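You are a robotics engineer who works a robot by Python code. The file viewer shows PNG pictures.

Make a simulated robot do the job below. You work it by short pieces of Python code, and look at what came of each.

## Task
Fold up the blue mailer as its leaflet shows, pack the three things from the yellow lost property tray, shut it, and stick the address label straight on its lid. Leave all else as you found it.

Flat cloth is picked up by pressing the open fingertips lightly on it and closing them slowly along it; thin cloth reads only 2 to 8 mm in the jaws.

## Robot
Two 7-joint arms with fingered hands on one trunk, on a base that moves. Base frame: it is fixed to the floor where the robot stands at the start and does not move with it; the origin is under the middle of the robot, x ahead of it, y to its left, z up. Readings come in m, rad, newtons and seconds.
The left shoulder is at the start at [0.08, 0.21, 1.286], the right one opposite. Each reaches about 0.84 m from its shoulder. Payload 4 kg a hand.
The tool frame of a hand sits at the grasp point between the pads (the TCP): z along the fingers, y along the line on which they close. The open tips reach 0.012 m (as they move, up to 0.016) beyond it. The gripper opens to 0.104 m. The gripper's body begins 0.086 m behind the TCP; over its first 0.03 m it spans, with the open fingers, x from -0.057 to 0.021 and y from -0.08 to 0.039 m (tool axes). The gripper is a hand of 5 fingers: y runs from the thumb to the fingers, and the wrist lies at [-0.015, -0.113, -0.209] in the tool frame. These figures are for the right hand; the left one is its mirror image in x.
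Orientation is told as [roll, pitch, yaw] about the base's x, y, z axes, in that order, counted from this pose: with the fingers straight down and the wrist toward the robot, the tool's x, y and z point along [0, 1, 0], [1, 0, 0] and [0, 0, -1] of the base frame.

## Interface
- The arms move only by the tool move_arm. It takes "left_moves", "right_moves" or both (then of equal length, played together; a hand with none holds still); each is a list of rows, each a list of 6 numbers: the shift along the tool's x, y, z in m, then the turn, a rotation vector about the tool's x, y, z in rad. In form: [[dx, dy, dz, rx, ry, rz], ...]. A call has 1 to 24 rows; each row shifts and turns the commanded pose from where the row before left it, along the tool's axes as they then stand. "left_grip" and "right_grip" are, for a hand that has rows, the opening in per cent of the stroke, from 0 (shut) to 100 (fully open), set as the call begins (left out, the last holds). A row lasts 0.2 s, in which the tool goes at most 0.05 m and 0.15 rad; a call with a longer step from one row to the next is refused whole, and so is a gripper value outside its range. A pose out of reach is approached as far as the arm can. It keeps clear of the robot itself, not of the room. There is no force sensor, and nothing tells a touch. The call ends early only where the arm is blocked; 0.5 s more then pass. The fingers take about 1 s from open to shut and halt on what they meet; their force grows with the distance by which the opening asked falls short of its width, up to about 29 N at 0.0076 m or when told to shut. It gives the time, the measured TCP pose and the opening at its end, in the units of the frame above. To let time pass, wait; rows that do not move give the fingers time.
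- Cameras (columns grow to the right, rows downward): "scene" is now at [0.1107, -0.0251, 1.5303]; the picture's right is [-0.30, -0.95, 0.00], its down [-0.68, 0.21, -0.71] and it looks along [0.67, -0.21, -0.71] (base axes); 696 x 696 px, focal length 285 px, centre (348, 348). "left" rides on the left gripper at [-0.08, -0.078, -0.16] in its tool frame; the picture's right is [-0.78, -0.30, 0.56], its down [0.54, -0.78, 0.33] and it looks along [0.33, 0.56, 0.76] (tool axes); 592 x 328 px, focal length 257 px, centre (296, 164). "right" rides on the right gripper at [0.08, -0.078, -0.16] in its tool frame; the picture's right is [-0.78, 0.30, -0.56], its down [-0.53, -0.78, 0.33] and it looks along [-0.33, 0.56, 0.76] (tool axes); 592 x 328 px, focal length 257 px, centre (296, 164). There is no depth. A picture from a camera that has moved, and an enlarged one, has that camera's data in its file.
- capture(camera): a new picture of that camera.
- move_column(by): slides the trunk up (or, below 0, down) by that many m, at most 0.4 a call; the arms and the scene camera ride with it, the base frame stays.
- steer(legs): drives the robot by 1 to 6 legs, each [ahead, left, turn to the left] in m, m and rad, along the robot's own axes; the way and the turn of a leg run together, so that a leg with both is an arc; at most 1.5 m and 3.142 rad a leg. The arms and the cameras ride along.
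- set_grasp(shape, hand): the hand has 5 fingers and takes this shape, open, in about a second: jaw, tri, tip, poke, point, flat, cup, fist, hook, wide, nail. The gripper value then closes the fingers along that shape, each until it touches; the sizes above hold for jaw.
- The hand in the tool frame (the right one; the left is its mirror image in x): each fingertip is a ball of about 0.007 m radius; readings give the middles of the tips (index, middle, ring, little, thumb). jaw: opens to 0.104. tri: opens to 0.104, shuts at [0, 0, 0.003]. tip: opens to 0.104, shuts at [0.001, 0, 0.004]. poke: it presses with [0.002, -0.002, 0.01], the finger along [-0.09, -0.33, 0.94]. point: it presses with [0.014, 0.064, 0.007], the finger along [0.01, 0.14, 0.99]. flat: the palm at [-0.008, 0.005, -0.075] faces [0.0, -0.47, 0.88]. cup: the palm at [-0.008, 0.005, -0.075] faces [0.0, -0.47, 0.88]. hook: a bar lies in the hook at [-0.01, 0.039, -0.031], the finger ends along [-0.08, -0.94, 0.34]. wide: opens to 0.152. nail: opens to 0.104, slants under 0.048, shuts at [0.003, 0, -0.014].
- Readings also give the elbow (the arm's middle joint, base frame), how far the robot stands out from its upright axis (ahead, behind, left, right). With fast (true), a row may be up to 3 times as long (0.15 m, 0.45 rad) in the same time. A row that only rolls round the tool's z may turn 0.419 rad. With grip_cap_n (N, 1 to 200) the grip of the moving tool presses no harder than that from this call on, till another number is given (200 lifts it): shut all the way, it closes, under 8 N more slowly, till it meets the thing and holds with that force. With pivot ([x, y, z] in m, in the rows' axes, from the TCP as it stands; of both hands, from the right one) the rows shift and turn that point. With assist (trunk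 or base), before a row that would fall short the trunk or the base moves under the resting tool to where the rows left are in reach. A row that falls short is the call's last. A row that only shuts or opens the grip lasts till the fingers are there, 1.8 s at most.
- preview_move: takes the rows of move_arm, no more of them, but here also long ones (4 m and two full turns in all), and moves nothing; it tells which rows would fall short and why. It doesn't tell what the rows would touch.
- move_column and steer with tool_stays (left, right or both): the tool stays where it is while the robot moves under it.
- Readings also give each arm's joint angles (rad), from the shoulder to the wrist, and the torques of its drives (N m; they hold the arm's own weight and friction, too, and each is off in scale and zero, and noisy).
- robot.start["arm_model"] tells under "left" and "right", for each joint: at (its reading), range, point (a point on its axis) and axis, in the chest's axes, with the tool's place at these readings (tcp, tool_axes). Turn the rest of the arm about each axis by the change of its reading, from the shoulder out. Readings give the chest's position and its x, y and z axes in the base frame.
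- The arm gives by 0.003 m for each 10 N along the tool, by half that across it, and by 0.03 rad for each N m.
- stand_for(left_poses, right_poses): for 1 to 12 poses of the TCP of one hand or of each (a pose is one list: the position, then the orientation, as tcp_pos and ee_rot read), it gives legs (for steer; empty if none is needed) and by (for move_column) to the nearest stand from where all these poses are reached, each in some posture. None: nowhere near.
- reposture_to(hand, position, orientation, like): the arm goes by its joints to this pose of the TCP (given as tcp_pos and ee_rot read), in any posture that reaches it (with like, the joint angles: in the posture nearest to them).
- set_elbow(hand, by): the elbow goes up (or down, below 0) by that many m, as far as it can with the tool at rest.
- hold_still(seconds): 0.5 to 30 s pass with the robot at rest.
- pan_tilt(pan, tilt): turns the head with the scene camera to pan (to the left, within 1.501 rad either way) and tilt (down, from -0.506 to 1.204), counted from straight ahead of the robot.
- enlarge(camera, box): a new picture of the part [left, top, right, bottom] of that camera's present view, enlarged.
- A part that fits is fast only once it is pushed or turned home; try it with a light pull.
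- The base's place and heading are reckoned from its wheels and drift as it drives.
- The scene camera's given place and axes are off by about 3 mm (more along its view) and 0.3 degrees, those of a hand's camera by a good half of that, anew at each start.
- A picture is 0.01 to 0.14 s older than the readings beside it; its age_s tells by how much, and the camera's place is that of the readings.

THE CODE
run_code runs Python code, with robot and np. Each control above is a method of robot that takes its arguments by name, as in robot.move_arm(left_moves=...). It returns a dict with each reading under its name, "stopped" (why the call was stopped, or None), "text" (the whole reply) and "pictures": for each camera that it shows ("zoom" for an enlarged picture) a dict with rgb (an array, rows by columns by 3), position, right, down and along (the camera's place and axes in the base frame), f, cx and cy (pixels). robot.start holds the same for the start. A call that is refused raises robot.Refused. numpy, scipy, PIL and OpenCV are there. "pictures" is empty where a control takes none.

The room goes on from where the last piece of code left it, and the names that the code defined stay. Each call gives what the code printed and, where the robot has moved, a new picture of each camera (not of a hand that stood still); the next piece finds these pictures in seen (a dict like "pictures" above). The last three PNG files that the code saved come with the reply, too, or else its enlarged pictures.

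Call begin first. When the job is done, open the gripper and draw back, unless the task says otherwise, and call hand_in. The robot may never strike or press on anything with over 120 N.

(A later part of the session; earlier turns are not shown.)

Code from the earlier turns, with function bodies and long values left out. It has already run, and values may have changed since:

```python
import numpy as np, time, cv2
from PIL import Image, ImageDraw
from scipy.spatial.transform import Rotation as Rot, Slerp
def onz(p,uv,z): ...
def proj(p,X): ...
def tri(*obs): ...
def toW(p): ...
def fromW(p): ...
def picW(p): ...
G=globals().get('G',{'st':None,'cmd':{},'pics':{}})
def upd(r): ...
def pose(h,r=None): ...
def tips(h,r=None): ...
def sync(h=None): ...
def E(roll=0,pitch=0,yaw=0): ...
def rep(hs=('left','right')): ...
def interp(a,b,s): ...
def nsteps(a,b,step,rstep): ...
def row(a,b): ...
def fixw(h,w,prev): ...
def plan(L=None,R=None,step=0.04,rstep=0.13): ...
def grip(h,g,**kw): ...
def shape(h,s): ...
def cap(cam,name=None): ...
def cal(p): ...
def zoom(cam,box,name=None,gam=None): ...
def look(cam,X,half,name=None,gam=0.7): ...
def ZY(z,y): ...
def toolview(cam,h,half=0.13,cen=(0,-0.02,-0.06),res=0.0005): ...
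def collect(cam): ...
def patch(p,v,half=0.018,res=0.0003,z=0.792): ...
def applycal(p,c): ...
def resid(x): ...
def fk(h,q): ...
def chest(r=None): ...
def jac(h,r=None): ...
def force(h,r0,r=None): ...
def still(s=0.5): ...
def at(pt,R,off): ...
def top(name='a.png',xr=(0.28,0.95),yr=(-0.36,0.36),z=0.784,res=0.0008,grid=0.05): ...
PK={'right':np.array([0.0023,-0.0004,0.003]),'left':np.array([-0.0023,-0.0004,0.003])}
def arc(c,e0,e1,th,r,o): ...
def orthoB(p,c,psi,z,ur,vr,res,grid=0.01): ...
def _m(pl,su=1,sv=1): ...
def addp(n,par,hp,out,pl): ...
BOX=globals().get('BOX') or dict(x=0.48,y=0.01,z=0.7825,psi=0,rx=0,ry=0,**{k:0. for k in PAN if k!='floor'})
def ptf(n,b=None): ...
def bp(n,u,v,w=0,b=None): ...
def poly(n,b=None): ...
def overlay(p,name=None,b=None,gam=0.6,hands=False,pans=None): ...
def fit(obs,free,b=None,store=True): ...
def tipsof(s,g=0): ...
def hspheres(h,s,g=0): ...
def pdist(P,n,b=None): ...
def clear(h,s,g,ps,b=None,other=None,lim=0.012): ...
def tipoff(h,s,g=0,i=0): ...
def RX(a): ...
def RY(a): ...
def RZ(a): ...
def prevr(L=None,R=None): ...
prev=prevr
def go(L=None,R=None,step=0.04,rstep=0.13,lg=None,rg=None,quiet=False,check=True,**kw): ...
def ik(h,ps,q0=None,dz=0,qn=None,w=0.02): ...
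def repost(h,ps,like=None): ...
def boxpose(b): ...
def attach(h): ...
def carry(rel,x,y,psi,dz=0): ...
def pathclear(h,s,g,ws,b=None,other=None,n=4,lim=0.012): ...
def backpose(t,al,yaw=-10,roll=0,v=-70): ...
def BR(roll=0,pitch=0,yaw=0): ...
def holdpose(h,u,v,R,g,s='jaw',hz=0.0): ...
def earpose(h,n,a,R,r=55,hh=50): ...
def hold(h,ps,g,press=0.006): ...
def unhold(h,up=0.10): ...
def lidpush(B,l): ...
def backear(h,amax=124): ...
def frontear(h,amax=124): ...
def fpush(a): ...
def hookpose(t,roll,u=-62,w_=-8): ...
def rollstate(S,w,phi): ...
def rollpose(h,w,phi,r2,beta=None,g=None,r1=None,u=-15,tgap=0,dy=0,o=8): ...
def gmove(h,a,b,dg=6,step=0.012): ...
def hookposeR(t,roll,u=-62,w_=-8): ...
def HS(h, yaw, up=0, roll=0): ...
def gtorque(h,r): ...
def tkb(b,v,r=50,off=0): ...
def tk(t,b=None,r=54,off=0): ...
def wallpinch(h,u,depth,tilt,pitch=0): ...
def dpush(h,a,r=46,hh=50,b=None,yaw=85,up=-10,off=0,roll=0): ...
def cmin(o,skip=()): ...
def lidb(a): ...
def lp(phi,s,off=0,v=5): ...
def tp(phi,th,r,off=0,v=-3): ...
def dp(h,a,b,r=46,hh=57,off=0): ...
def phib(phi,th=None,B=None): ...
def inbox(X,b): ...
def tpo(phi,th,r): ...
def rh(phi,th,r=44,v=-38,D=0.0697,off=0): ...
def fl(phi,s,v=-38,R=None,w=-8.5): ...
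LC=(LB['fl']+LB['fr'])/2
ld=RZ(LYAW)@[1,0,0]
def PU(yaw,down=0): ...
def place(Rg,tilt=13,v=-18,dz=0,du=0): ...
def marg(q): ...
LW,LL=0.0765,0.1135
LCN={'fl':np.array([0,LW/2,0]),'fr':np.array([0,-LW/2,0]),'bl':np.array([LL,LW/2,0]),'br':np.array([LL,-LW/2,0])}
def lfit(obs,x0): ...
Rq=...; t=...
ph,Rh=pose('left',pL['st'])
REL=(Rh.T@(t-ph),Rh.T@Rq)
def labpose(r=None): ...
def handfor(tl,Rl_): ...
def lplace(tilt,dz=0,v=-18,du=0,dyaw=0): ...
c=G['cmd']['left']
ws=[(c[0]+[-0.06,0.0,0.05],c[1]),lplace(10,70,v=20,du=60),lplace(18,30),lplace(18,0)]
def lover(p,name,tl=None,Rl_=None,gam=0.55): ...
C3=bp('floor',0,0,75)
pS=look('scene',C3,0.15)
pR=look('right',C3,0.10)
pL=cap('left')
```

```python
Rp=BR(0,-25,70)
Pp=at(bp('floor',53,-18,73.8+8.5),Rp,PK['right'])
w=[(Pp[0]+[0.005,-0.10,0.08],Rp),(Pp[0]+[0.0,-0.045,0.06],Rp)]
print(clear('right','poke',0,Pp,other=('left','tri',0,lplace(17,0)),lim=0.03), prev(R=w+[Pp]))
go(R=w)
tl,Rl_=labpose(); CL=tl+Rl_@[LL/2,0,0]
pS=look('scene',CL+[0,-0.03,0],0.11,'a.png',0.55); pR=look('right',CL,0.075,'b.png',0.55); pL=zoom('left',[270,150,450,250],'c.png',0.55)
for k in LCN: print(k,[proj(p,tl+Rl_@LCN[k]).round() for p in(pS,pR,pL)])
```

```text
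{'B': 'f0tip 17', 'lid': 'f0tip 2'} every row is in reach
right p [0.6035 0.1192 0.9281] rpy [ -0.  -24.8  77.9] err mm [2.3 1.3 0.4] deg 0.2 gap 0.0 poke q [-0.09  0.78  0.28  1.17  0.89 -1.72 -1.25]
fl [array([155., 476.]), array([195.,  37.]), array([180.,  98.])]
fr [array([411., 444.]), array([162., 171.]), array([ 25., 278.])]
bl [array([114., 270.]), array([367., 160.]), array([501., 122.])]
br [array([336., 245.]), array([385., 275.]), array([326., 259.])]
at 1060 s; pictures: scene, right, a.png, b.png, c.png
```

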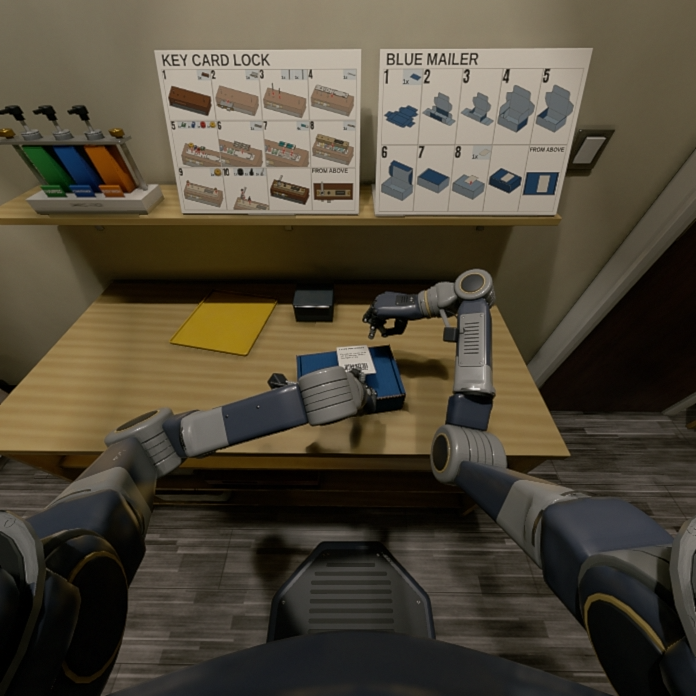

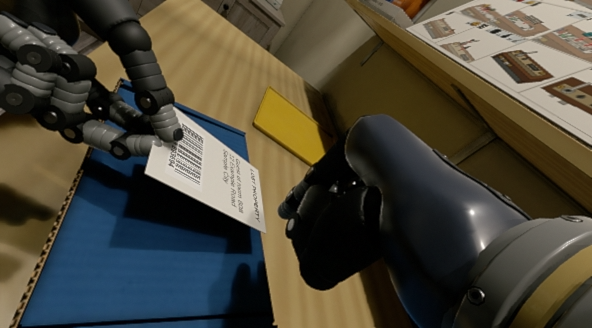

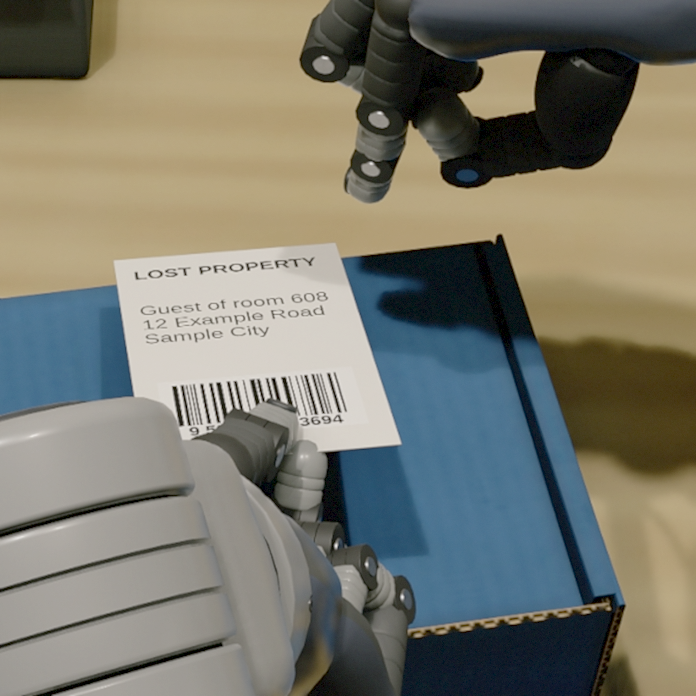

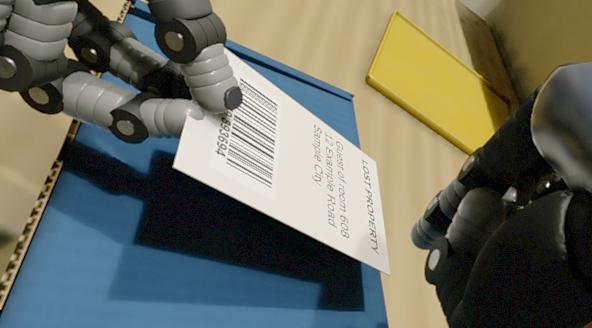

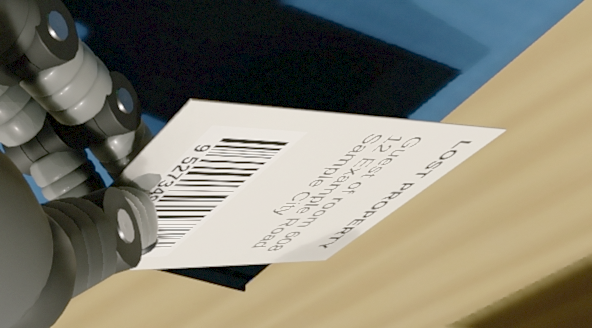

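```python
x0=np.r_[tl*1000,Rot.from_matrix(Rl_).as_euler('xyz',degrees=True)]; print(x0.round(1))
t,Rq=lfit([(pS,'bl',(113,261)),(pS,'br',(335,243)),(pS,'fr',(401,444)),(pR,'fr',(172,167)),(pR,'bl',(375,161)),(pR,'br',(389,274)),(pL,'fl',(190,98)),(pL,'bl',(507,128)),(pL,'br',(328,260))],x0)
for k in LCN: print(k,inbox(t+Rq@LCN[k],BOX))
print(((tips('left')[[0,1,4]]-t)@Rq*1000).round(1))
for nm,p,n,u,v,uv in(('SRb',pS,'SR',77,-194,(499,236)),('SRf',pS,'SR',-77,-194,(621,604)),('SLb',pR,'SL',77,194,(353,95))): print(nm,proj(p,bp(n,u,v)).round(),uv)
```

```text
[498.7 150.6 914.2   0.1  16.8   7.7]
label [500.5 152.9 914.5   0.6  16.5   6.6] res [0.  0.8 0.9 1.5 1.7 0.8 1.5 1.  0.8]
fl [-45.3  22.5 132.3]
fr [-47.3 -53.9 131.6]
bl [ 63.5  20.  100. ]
br [ 61.5 -56.5  99.3]
[[  9.5   7.4  -4.5]
 [  3.2 -10.8  -4.8]
 [  5.7  -0.3   6.7]]
SRb [499. 235.] (499, 236)
SRf [620. 602.] (621, 604)
SLb [352.  93.] (353, 95)
at 1060 s; pictures: none, as the robot has not moved
```

```python
ph,Rh=pose('left'); REL=(Rh.T@(t-ph),Rh.T@Rq)
sync('left'); go(L=[lplace(17,12),lplace(17,3)],step=0.004,rstep=0.02)
tl,Rl_=labpose(); CL=tl+Rl_@[LL/2,0,0]
pS=look('scene',CL+[0,-0.03,0],0.11,'a.png',0.55); pR=look('right',CL,0.075,'b.png',0.55); pL=zoom('left',[270,150,450,250],'c.png',0.55)
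for k in LCN: print(k,[proj(p,tl+Rl_@LCN[k]).round() for p in(pS,pR,pL)],inbox(tl+Rl_@LCN[k],BOX))
```

```text
left p [0.4986 0.1511 0.8935] rpy [  22.3   71.1 -173.8] err mm [-1.5  1.   1.4] deg 0.4 gap 0.0 tri q [ 0.39  0.91 -1.58  1.92 -2.74  1.44  1.23]
fl [array([158., 475.]), array([193.,  39.]), array([198.,  98.])] [-51.6  21.5 111.2]
fr [array([414., 441.]), array([156., 179.]), array([ 31., 278.])] [-51.3 -55.  111.5]
bl [array([115., 265.]), array([372., 156.]), array([518., 128.])] [56.8 21.7 77.5]
br [array([338., 237.]), array([387., 273.]), array([334., 263.])] [ 57.  -54.8  77.9]
at 1061 s; pictures: scene, left, a.png, b.png, c.png
```

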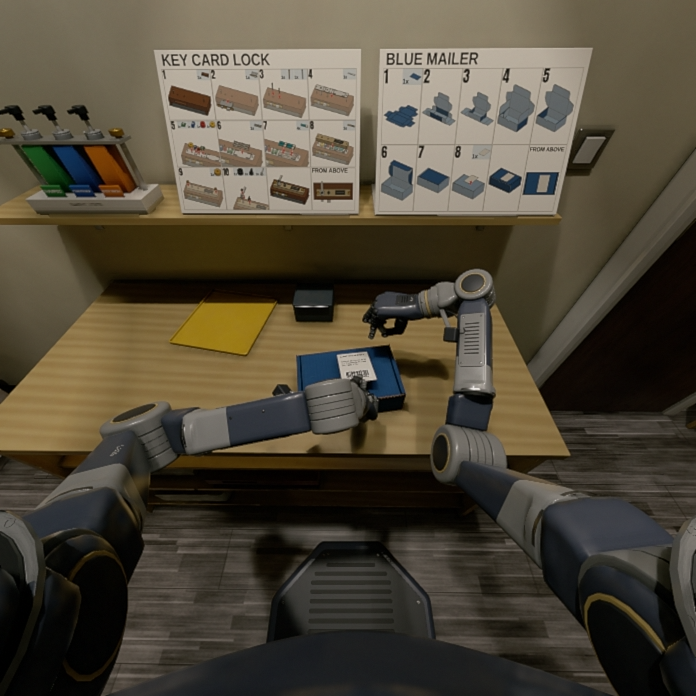

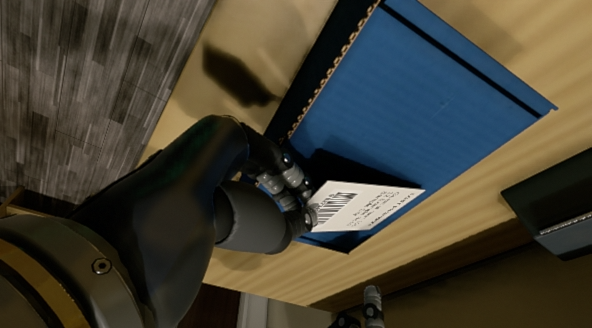

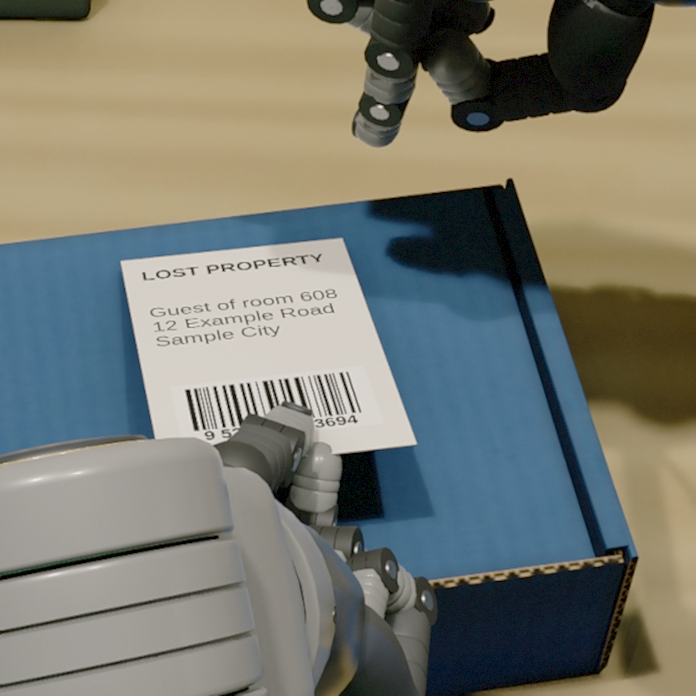

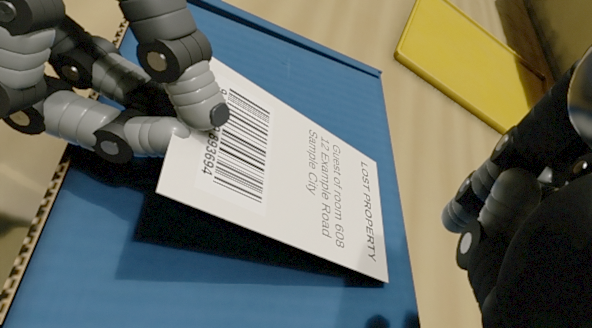

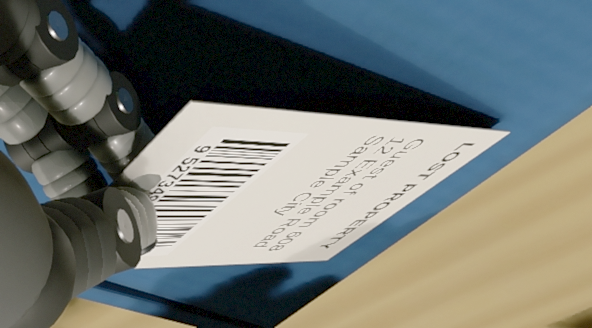

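```python
zl=bp('floor',0,0,73.8)[2]
def ang(p,a,b,z): d=onz(p,a,z)-onz(p,b,z); return round(float(np.degrees(np.arctan2(d[1],d[0]))-90),2)
print('scene label',ang(pS,(121,261),(343,238),zl+0.003),'box',ang(pS,(0,245),(503,185),zl))
print('right label',ang(pR,(375,162),(388,282),zl+0.003),'box',ang(pR,(381,76),(420,327),zl))
print('left label',ang(pL,(511,131),(329,260),zl+0.003),'box',ang(pL,(591,106),(274,327),zl))
x0=np.r_[tl*1000,Rot.from_matrix(Rl_).as_euler('xyz',degrees=True)]
t,Rq=lfit([(pS,'bl',(121,261)),(pS,'br',(343,238)),(pS,'fr',(416,444)),(pR,'fr',(156,192)),(pR,'bl',(375,162)),(pR,'br',(388,282)),(pL,'fl',(191,100)),(pL,'bl',(511,131)),(pL,'br',(329,260))],x0)
for k in LCN: print(k,inbox(t+Rq@LCN[k],BOX))
print(((tips('left')[[0,1,4]]-t)@Rq*1000).round(1))
```

```text
scene label 6.69 box 7.93
right label 7.21 box 7.83
left label 6.97 box 7.93
label [497.3 149.  890.7   0.7  16.7   7.8] res [0.5 0.5 1.1 0.3 0.5 0.6 1.3 0.6 0.4]
fl [-49.8  19.1 108.6]
fr [-50.2 -57.4 107.8]
bl [58.9 18.9 75.9]
br [ 58.5 -57.6  75.1]
[[ 7.1  9.8 -2.1]
 [ 1.  -6.5 -2.5]
 [ 3.5  0.2  9.2]]
at 1061 s; pictures: none, as the robot has not moved
```

```python
c=G['cmd']['left']; pv=t+Rq@[LL/2,0,0]; Rz=RZ(0.3)
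go(L=[(pv+Rz@(c[0]-pv)+[0,0,-0.002],Rz@c[1])],step=0.002)
Pp=at(bp('floor',52.5,-19,73.8+2+7),Rp,PK['right'])
go(R=[(Pp[0]+[0,0,0.02],Rp)],step=0.015,quiet=True); sync('right'); go(R=[(Pp[0]+[0,0,0.006],Rp)],step=0.005,quiet=True)
e=tips('right')[0]-(Pp[0]+Rp@PK['right']+[0,0,0.006]); print('err',e*1000)
r0=G['st']; Pq=Pp[0]-e
for dz in(0.001,-0.001,-0.003):
    go(R=[Pq+[0,0,dz]],step=0.002,quiet=True); f=force('right',r0); print(dz,f.round(1),inbox(tips('right')[0],BOX))
    if f[2]<-3: break
pS=look('scene',CL+[0,-0.03,0],0.11,'a.png',0.55); pR=look('right',CL,0.075,'b.png',0.55); pL=zoom('left',[270,150,450,250],'c.png',0.55)
```

```text
left p [0.4992 0.1501 0.8908] rpy [  22.5   71.1 -173.8] err mm [-1.   0.3  0.7] deg 0.4 gap 0.0 tri q [ 0.4   0.91 -1.59  1.92 -2.75  1.44  1.23]
err [-1.3154 -2.4046 -0.039 ]
0.001 [-0.1  0.5 -0.3] [ 52.6 -17.5  85.4]
-0.001 [ 0.1  0.9 -0.7] [ 52.4 -18.1  82.5]
-0.003 [-0.6 -0.  -0.3] [ 53.5 -16.9  81.1]
at 1066 s; pictures: scene, right, a.png, b.png, c.png
```

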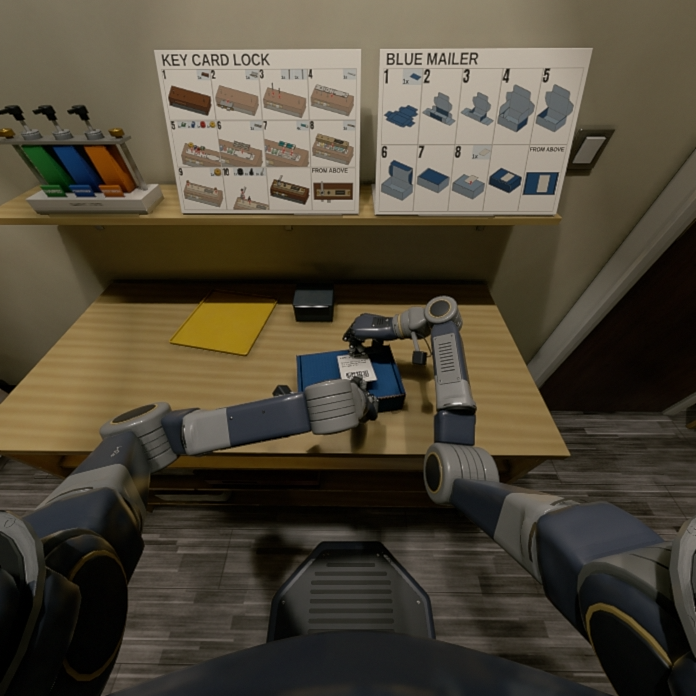

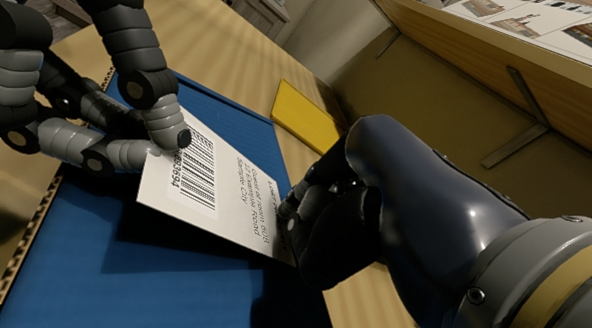

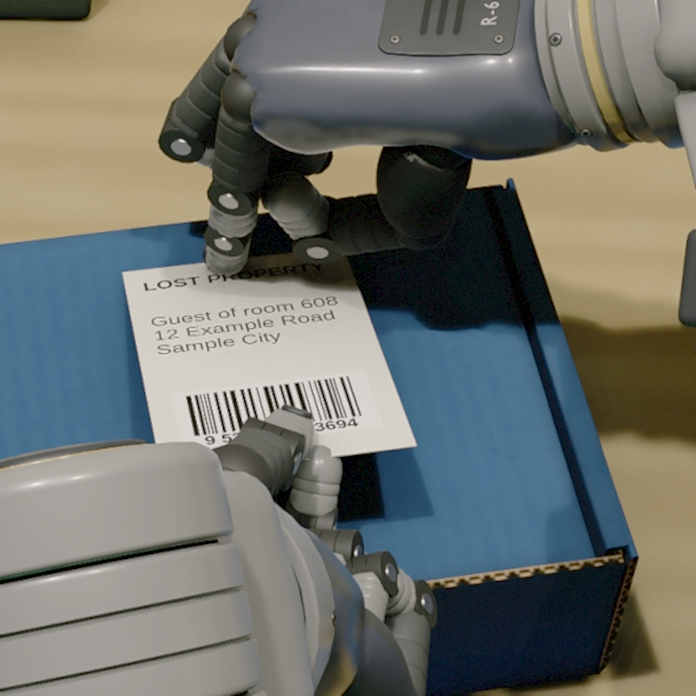

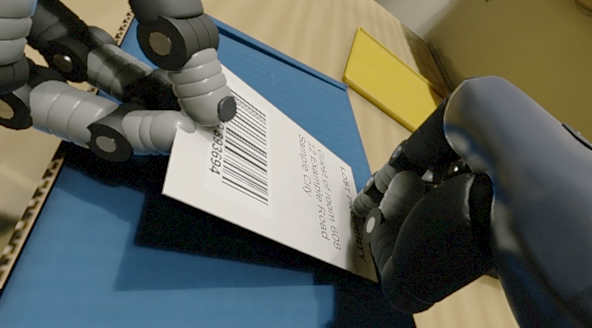

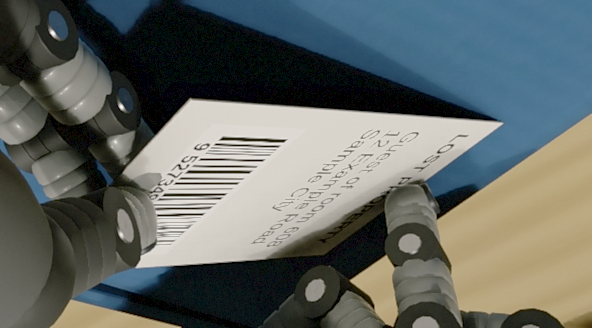

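```python
for dz in(-0.0045,-0.006,-0.0075):
    go(R=[Pq+[0,0,dz]],step=0.002,quiet=True); f=force('right',r0); print(dz,f.round(1),inbox(tips('right')[0],BOX))
    if f[2]<-3: break
pS=look('scene',bp('floor',45,-20,74),0.06,'a.png',0.4); pL=zoom('left',[330,150,490,239],'c.png',0.45)
```

```text
-0.0045 [-0.9 -0.6 -1.2] [ 55.  -14.5  80.3]
-0.006 [-0.5 -0.3 -3.2] [ 54.9 -13.   78.7]
at 1067 s; pictures: scene, a.png, c.png
```

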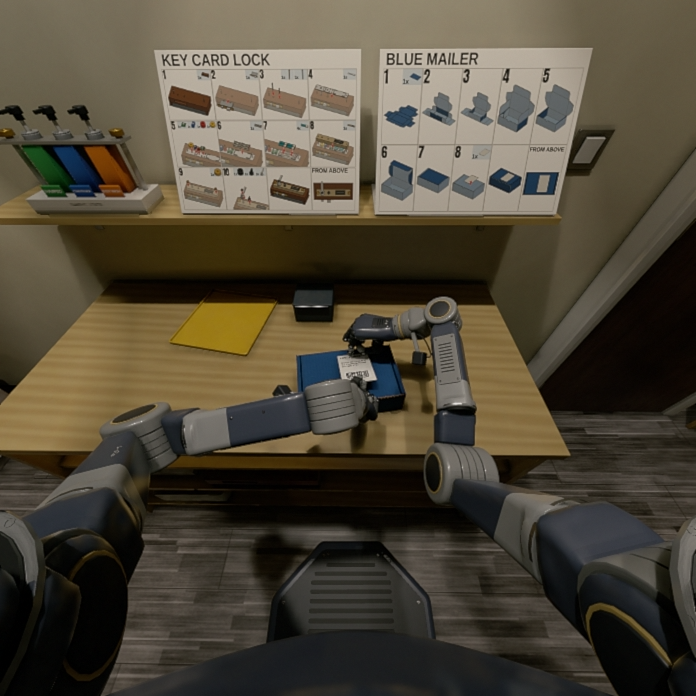

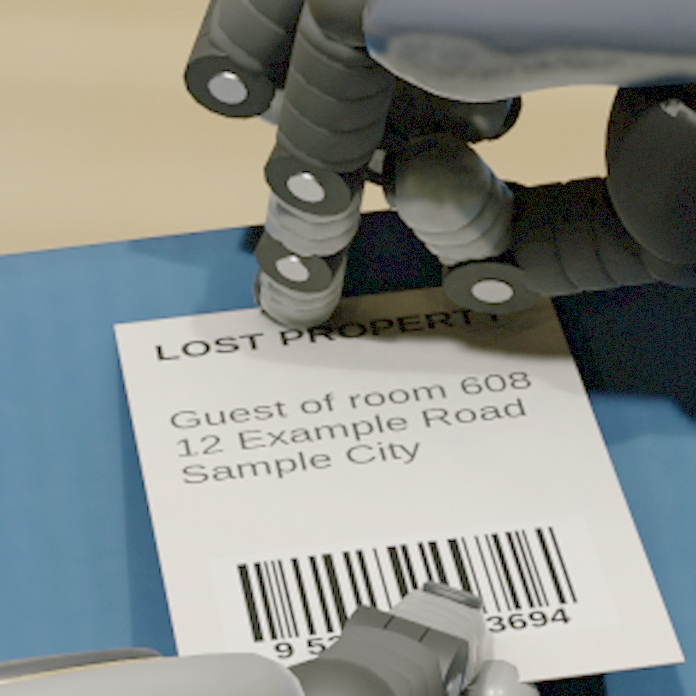

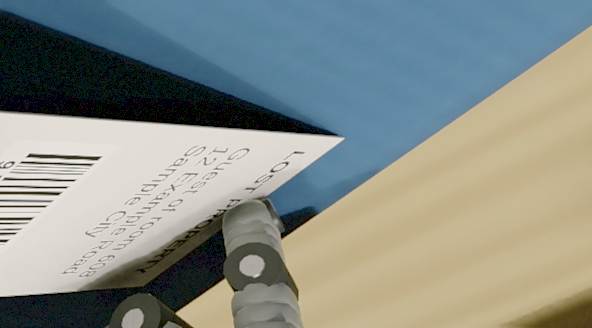

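```python
print('scene label',ang(pS,(114,324),(440,287),zl),'box',ang(pS,(0,255),(395,210),zl))
print('left label',ang(pL,(345,137),(145,287),zl),'box',ang(pL,(591,25),(175,322),zl))
print(inbox(onz(pS,(114,324),zl),BOX),inbox(onz(pS,(440,287),zl),BOX),inbox(onz(pS,(0,255),zl),BOX))
print(inbox(onz(pL,(345,137),zl),BOX),inbox(onz(pL,(145,287),zl),BOX),inbox(onz(pL,(591,25),zl),BOX))
print('tip',inbox(tri((pS,(299,283)),(pL,(249,224)))[0],BOX), G['st']['right_fingertips'][0])
```

```text
scene label 7.38 box 7.55
left label 8.55 box 9.56
[56.4 19.4 73.8] [ 55.8 -38.3  73.8] [75.1 37.4 73.8]
[54.5 19.  73.8] [ 55.4 -57.4  73.8] [72.9 70.9 73.8]
tip [ 53.9 -13.7  79.9] [0.0022, 0.0024, 0.0045]
at 1067 s; pictures: none, as the robot has not moved
```

```python
ux=RZ(BOX['psi'])@[1,0,0]; vy=RZ(BOX['psi'])@[0,1,0]
Pq2=Pq-0.007*ux-0.002*vy
go(R=[Pq+[0,0,0.005],Pq2+[0,0,0.005]],step=0.003,quiet=True); r0=G['st']
for dz in(0.0,-0.002,-0.0035,-0.005):
    go(R=[Pq2+[0,0,dz]],step=0.002,quiet=True); f=force('right',r0); print(dz,f.round(1),inbox(tips('right')[0],BOX))
    if f[2]<-3: break
pS=look('scene',bp('floor',20,-20,84),0.075,'a.png',0.4); pL=zoom('left',[290,150,470,250],'c.png',0.45)
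```

```text
0.0 [ 0.2  0.4 -1.1] [ 46.8 -15.8  84.3]
-0.002 [-0.2  0.3 -3.7] [ 46.9 -16.3  82.7]
at 1070 s; pictures: scene, right, a.png, c.png
```

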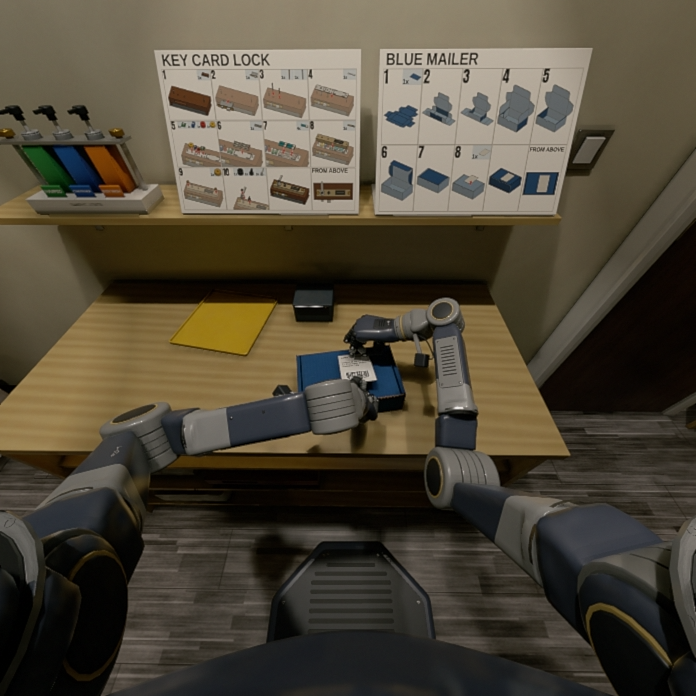

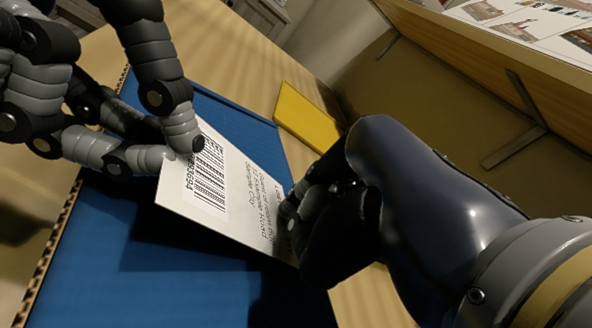

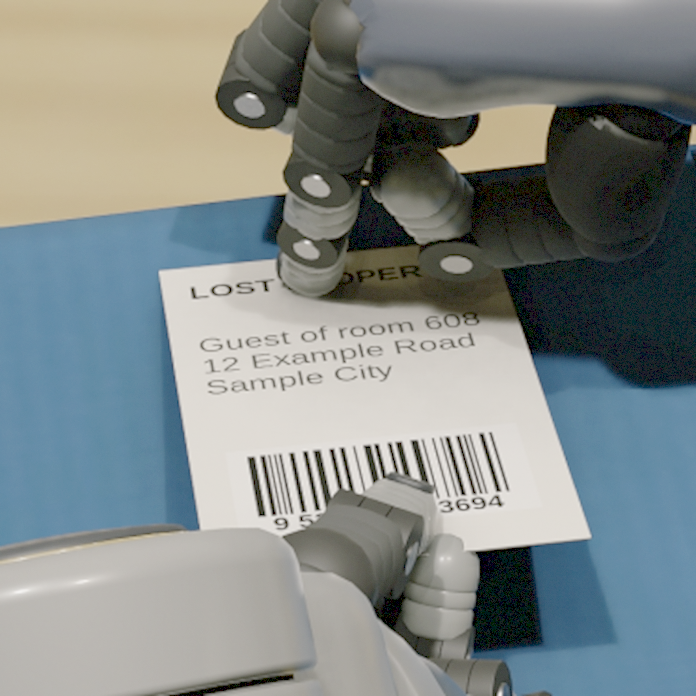

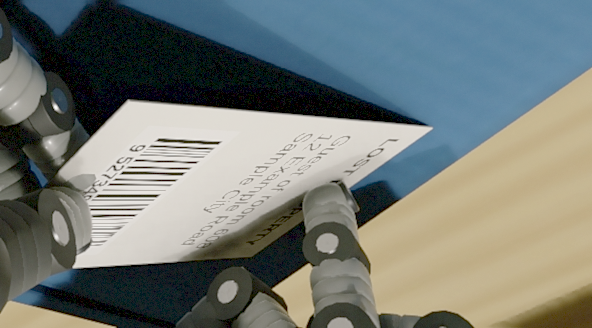

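```python
rl=G['st']
grip('left',9); print(force('right',r0).round(1),force('left',rl).round(1),G['st']['left_finger_gap'])
go(R=[Pq2+[0,0,-0.004]],step=0.002,quiet=True); print(force('right',r0).round(1))
pS=look('scene',bp('floor',20,-20,84),0.075,'a.png',0.4)
c=G['cmd']['left']
go(L=[c[0]-0.008*ux,c[0]-0.016*ux-[0,0,0.001],c[0]-0.026*ux-[0,0,0.001]],R=[Pq2+[0,0,-0.0045],Pq2+[0,0,-0.0055],Pq2+[0,0,-0.006]],step=0.002)
print(force('right',r0).round(1),force('left',rl).round(1),inbox(tips('right')[0],BOX))
pS=look('scene',bp('floor',0,-20,84),0.09,'b.png',0.5); pR=look('right',bp('floor',0,-20,76),0.075,'c.png',0.5)
```

```text
[-1.  -0.5 -3. ] [-0.4  1.   0.7] 0.0069
[-0.5  0.2 -5.9]
left p [0.4734 0.1462 0.8902] rpy [  22.5   71.2 -174. ] err mm [-0.9 -0.   1.1] deg 0.5 gap 0.0104 tri q [ 0.36  0.98 -1.68  1.98 -2.74  1.46  1.38]
right p [0.5952 0.1635 0.8639] rpy [  0.2 -25.4  77.8] err mm [-0.3  2.1  1.7] deg 0.5 gap 0.0 poke q [-0.18  0.67  0.27  1.11  0.9  -1.54 -1.34]
[-0.4 -0.6 -2.6] [ 0.7  0.3 -0.9] [ 45.  -17.9  78.5]
at 1075 s; pictures: scene, right, left, a.png, b.png, c.png
```

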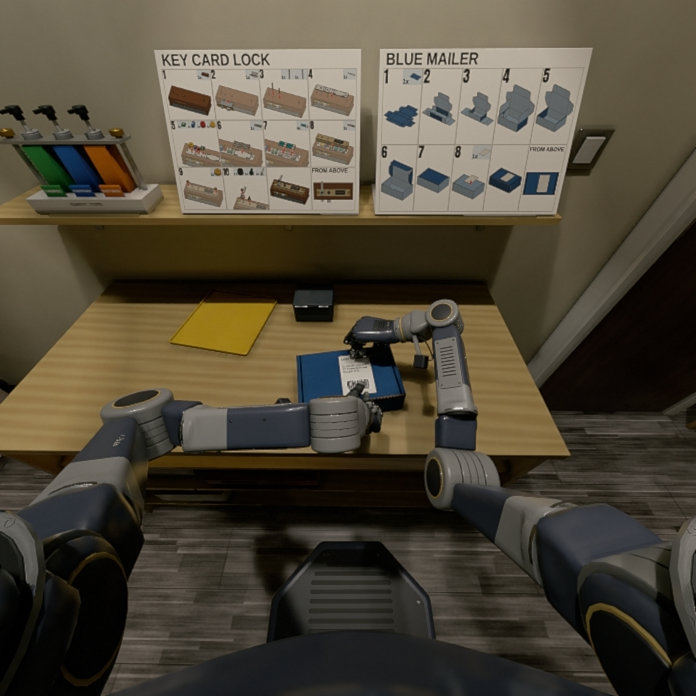

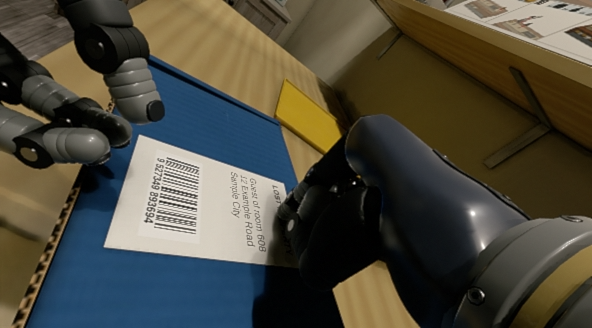

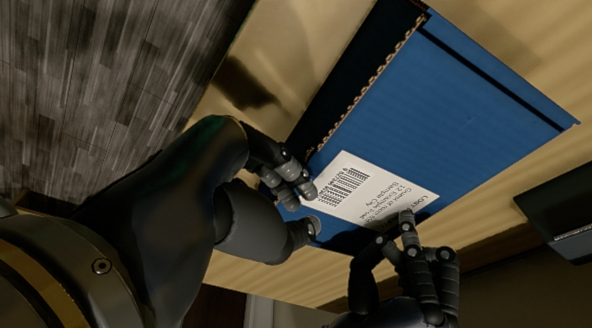

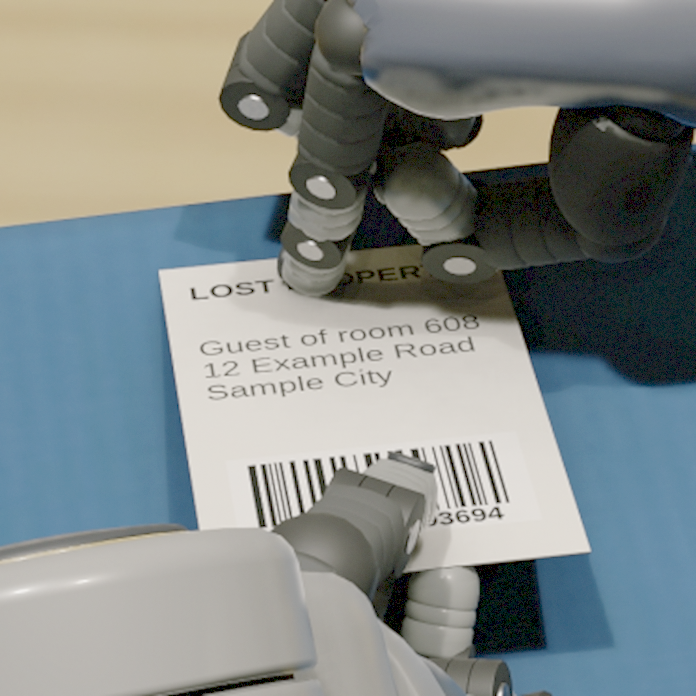

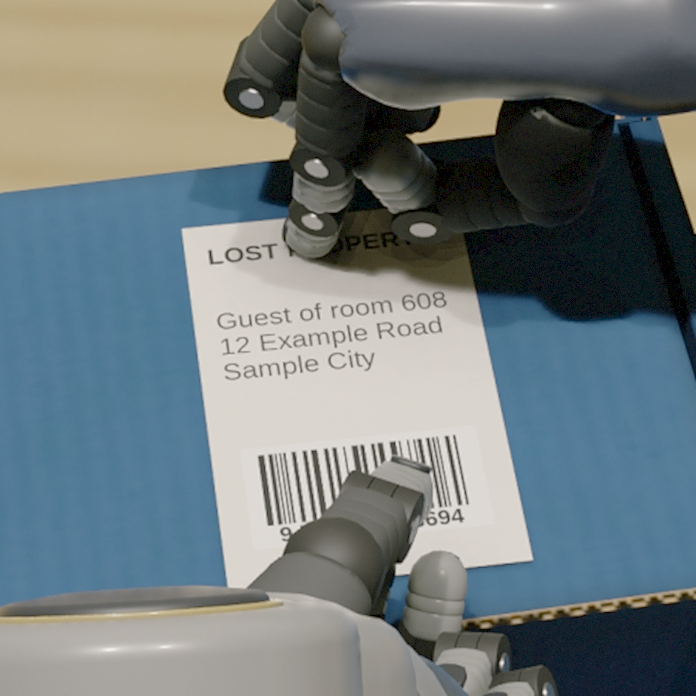

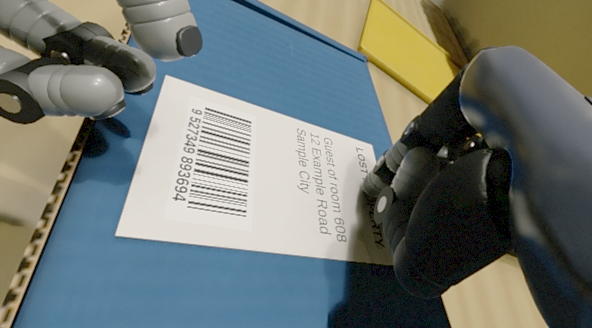

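```python
c=G['cmd']['left']
go(L=[c[0]+[0,0,0.04],(c[0]+[0.02,0.14,0.07],RZ(-15)@c[1]),(np.array([0.52,0.42,0.97]),PU(-45,10))],step=0.03)
c=G['cmd']['right']; go(R=[c[0]+[0,0,0.012]],step=0.004,quiet=True); go(R=[c[0]+[0.0,-0.02,0.08],c[0]+[0.02,-0.13,0.10]],quiet=True)
pS=look('scene',bp('floor',0,0,74),0.145,'a.png',0.6)
R_,t_=ptf('floor')
def rect(p,name,res=0.0004,z=73.8,ur=(-95,95),vr=(-135,135),gam=0.6):
    us=np.arange(ur[1],ur[0],-res*1000); vs=np.arange(vr[1],vr[0],-res*1000); U,V=np.meshgrid(us,vs,indexing='ij')
    R_,t_=ptf('floor'); P=np.stack([U,V,np.full_like(U,z)],-1)/1000@R_.T+t_
    uv=proj(p,P).astype(np.float32)-0.5; im=cv2.remap(np.asarray(p['rgb']).astype(np.uint8),uv[...,0],uv[...,1],cv2.INTER_CUBIC)
    Image.fromarray((255*(im/255.)**gam).astype(np.uint8)).save(name); return im,us,vs
im,us,vs=rect(pS,'b.png')
def measure(im,us,vs):
    m=(im.min(2)>110).astype(np.uint8); m[:, :150]=0; m[:,-100:]=0; m[:70]=0; m[-65:]=0
    m=cv2.morphologyEx(m,cv2.MORPH_CLOSE,np.ones((15,15),np.uint8))
    cs=max(cv2.findContours(m,cv2.RETR_EXTERNAL,cv2.CHAIN_APPROX_NONE)[0],key=cv2.contourArea); (cx,cy),(w,h),a=cv2.minAreaRect(cs)
    print('centre u,v',us[0]-cy*0.4,vs[0]-cx*0.4,'size',w*0.4,h*0.4,'angle',a)
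measure(im,us,vs)
```

```text
left p [0.5194 0.4208 0.9699] rpy [  1.8  80.2 136.9] err mm [-0.6  0.8 -0.1] deg 0.4 gap 0.0107 tri q [ 1.54  1.22 -1.56  1.93 -1.57  1.02 -0.48]
centre u,v -4.1761413574218835 -19.561560058593756 size 76.17800903320312 116.09295654296875 angle 1.7714698314666748
at 1081 s; pictures: scene, right, left, a.png, b.png
```

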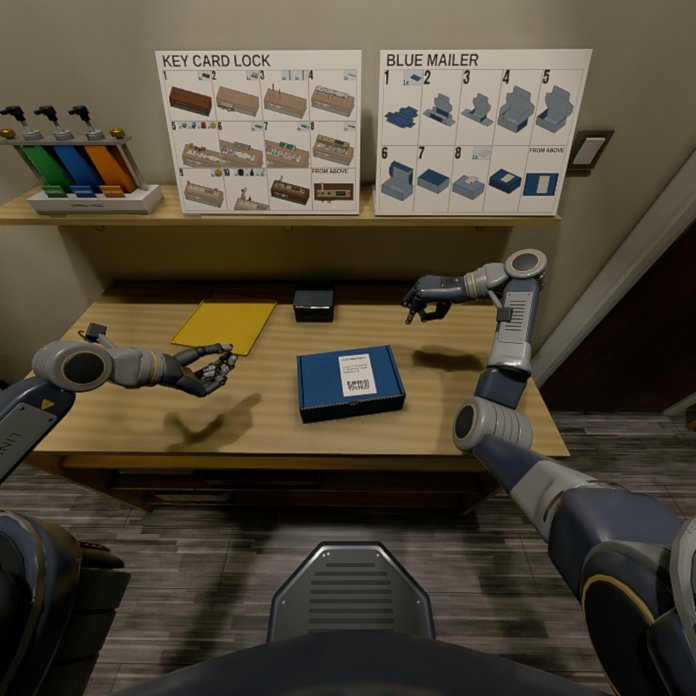

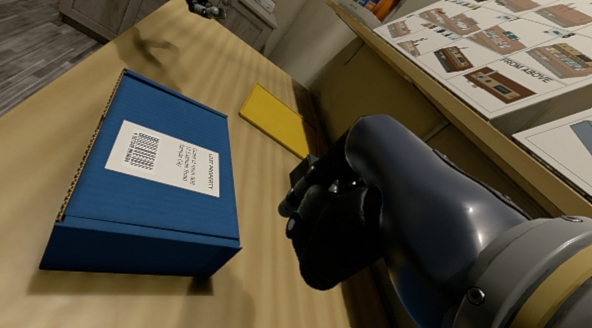

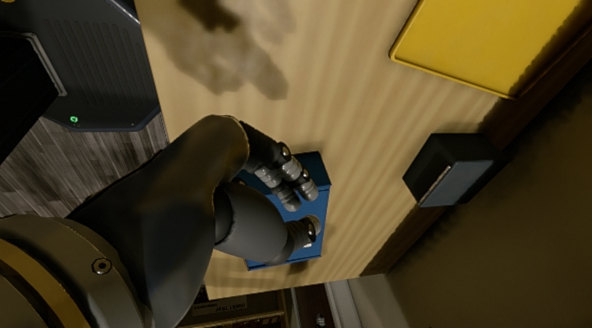

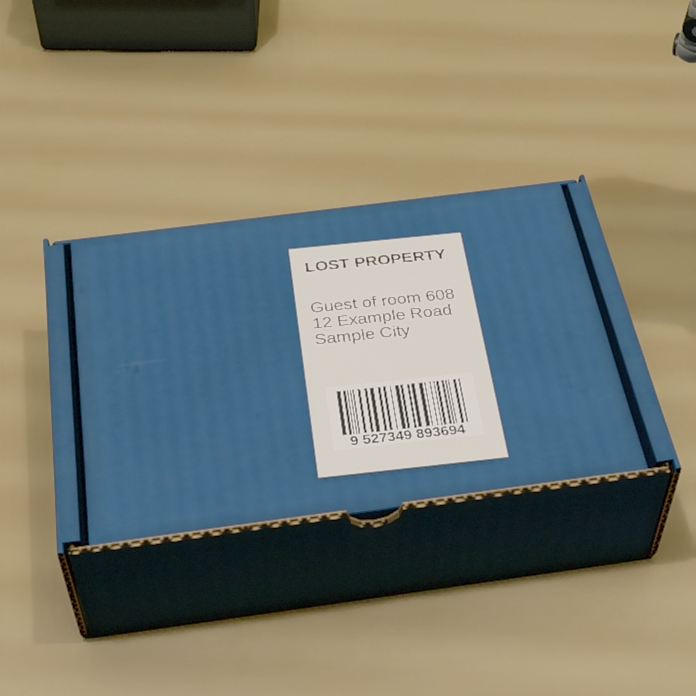

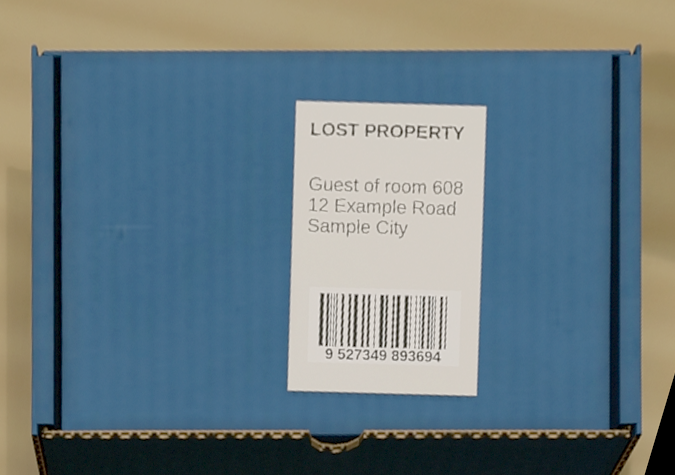

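```python
Rp=BR(0,-20,55)
def touch(u,v,F=2.0,z0=84.0,zmin=72.0,st=0.0015,show=False):
    P=at(bp('floor',u,v,z0),Rp,PK['right'])
    go(R=[(P[0]+[0,0,0.008],Rp)],step=0.02,quiet=True)
    e=tips('right')[0]-(P[0]+Rp@PK['right']+[0,0,0.008]); p=P[0]-e
    go(R=[p],step=0.004,quiet=True,check=False); r0=G['st']; dz=0
    while z0+dz*1000>zmin:
        dz-=st; go(R=[p+[0,0,dz]],step=0.003,quiet=True,check=False); f=force('right',r0)
        if f[2]<-F: break
    print('touch',u,v,f.round(1),inbox(tips('right')[0],BOX)); return r0
P=at(bp('floor',-45,-19,130),Rp,PK['right']); go(R=[P],quiet=True); sync('right')
r0=touch(-45,-19,F=1.5)
c=G['cmd']['right']; go(R=[c[0]-0.0035*vy],step=0.001,quiet=True); print(force('right',r0).round(1),inbox(tips('right')[0],BOX))
c=G['cmd']['right']; go(R=[c[0]+[0,0,0.012]],step=0.004,quiet=True); go(R=[c[0]+[0.0,-0.03,0.07],c[0]+[0.06,-0.16,0.09]],quiet=True)
pS=look('scene',bp('floor',0,0,74),0.145); im,us,vs=rect(pS,'b.png'); measure(im,us,vs)
```

```text
touch -45 -19 [-0.7 -1.2 -1.9] [-45.2 -18.7  75.4]
[ 0.1 -2.4 -2.1] [-41.5 -20.6  76.5]
centre u,v -4.167895507812503 -19.561816406250017 size 76.17800903320312 116.17537841796876 angle 1.7714698314666748
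at 1092 s; pictures: scene, right, b.png
```

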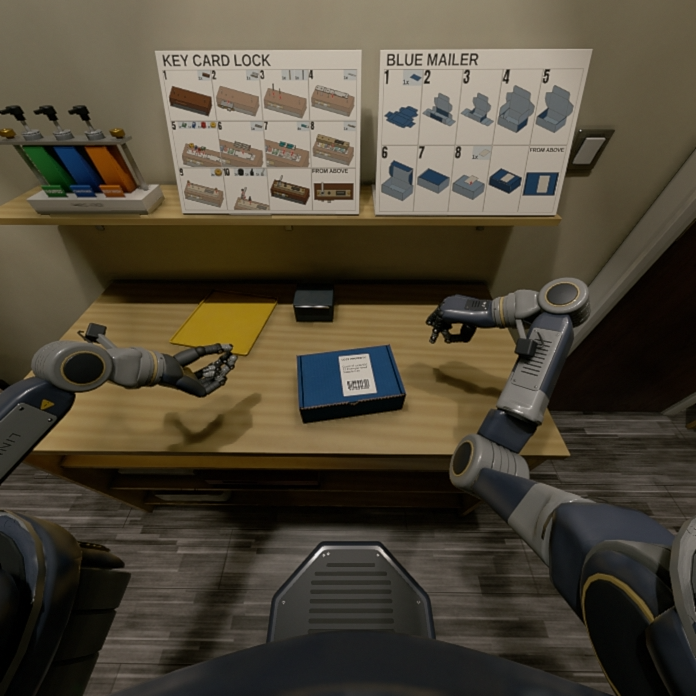

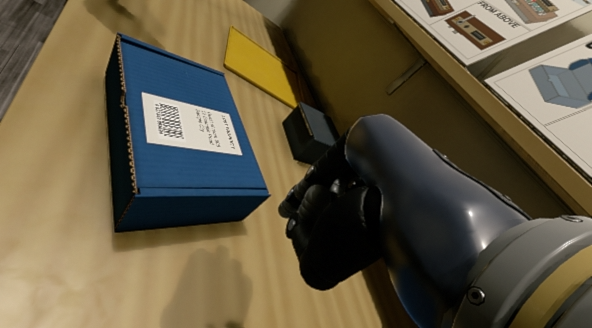

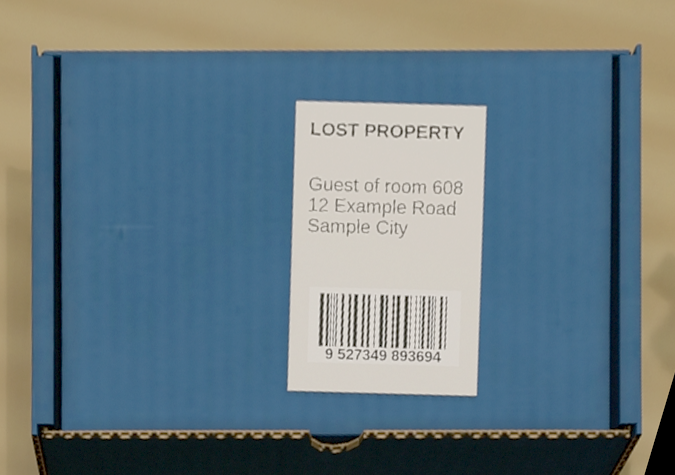

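```python
P=at(bp('floor',0,-19,125),Rp,PK['right']); go(R=[P],quiet=True); sync('right')
for u,v in((-2,-19),(42,7),(42,-47),(20,-19),(-46,-45),(-46,9),(-28,-19)):
    z0=74+7+2+(u-76)*0.03
    touch(u,v,F=7,z0=z0,zmin=z0-11,st=0.002); still(0.7)
    c=G['cmd']['right']; go(R=[c[0]+[0,0,0.018]],step=0.006,quiet=True,check=False)
c=G['cmd']['right']; go(R=[c[0]+[0.0,-0.03,0.06],c[0]+[0.04,-0.16,0.08]],quiet=True)
pS=look('scene',bp('floor',0,0,74),0.145,'a.png',0.6); im,us,vs=rect(pS,'b.png'); measure(im,us,vs)
pR=look('right',bp('floor',0,0,70),0.1,'c.png',0.5)
```

```text
touch -2 -19 [-1.8 -0.6 -8.5] [ -3.2 -19.1  76.6]
touch 42 7 [-0.3 -0.8 -7.8] [41.4  6.5 76.3]
touch 42 -47 [  0.5   0.6 -10.3] [ 43.8 -45.3  77.4]
touch 20 -19 [ 1.  -1.2 -8.9] [ 22.6 -20.8  78.4]
touch -46 -45 [-0.3 -0.2 -7.9] [-44.7 -45.9  76.9]
touch -46 9 [-2.6 -2.1 -8.4] [-47.3  10.8  76.4]
touch -28 -19 [-0.9 -0.2 -9.3] [-28.5 -21.1  77.8]
centre u,v -4.079577636718753 -19.6600341796875 size 76.17446289062501 116.14974365234376 angle 1.7134654521942139
at 1137 s; pictures: scene, right, a.png, b.png, c.png
```

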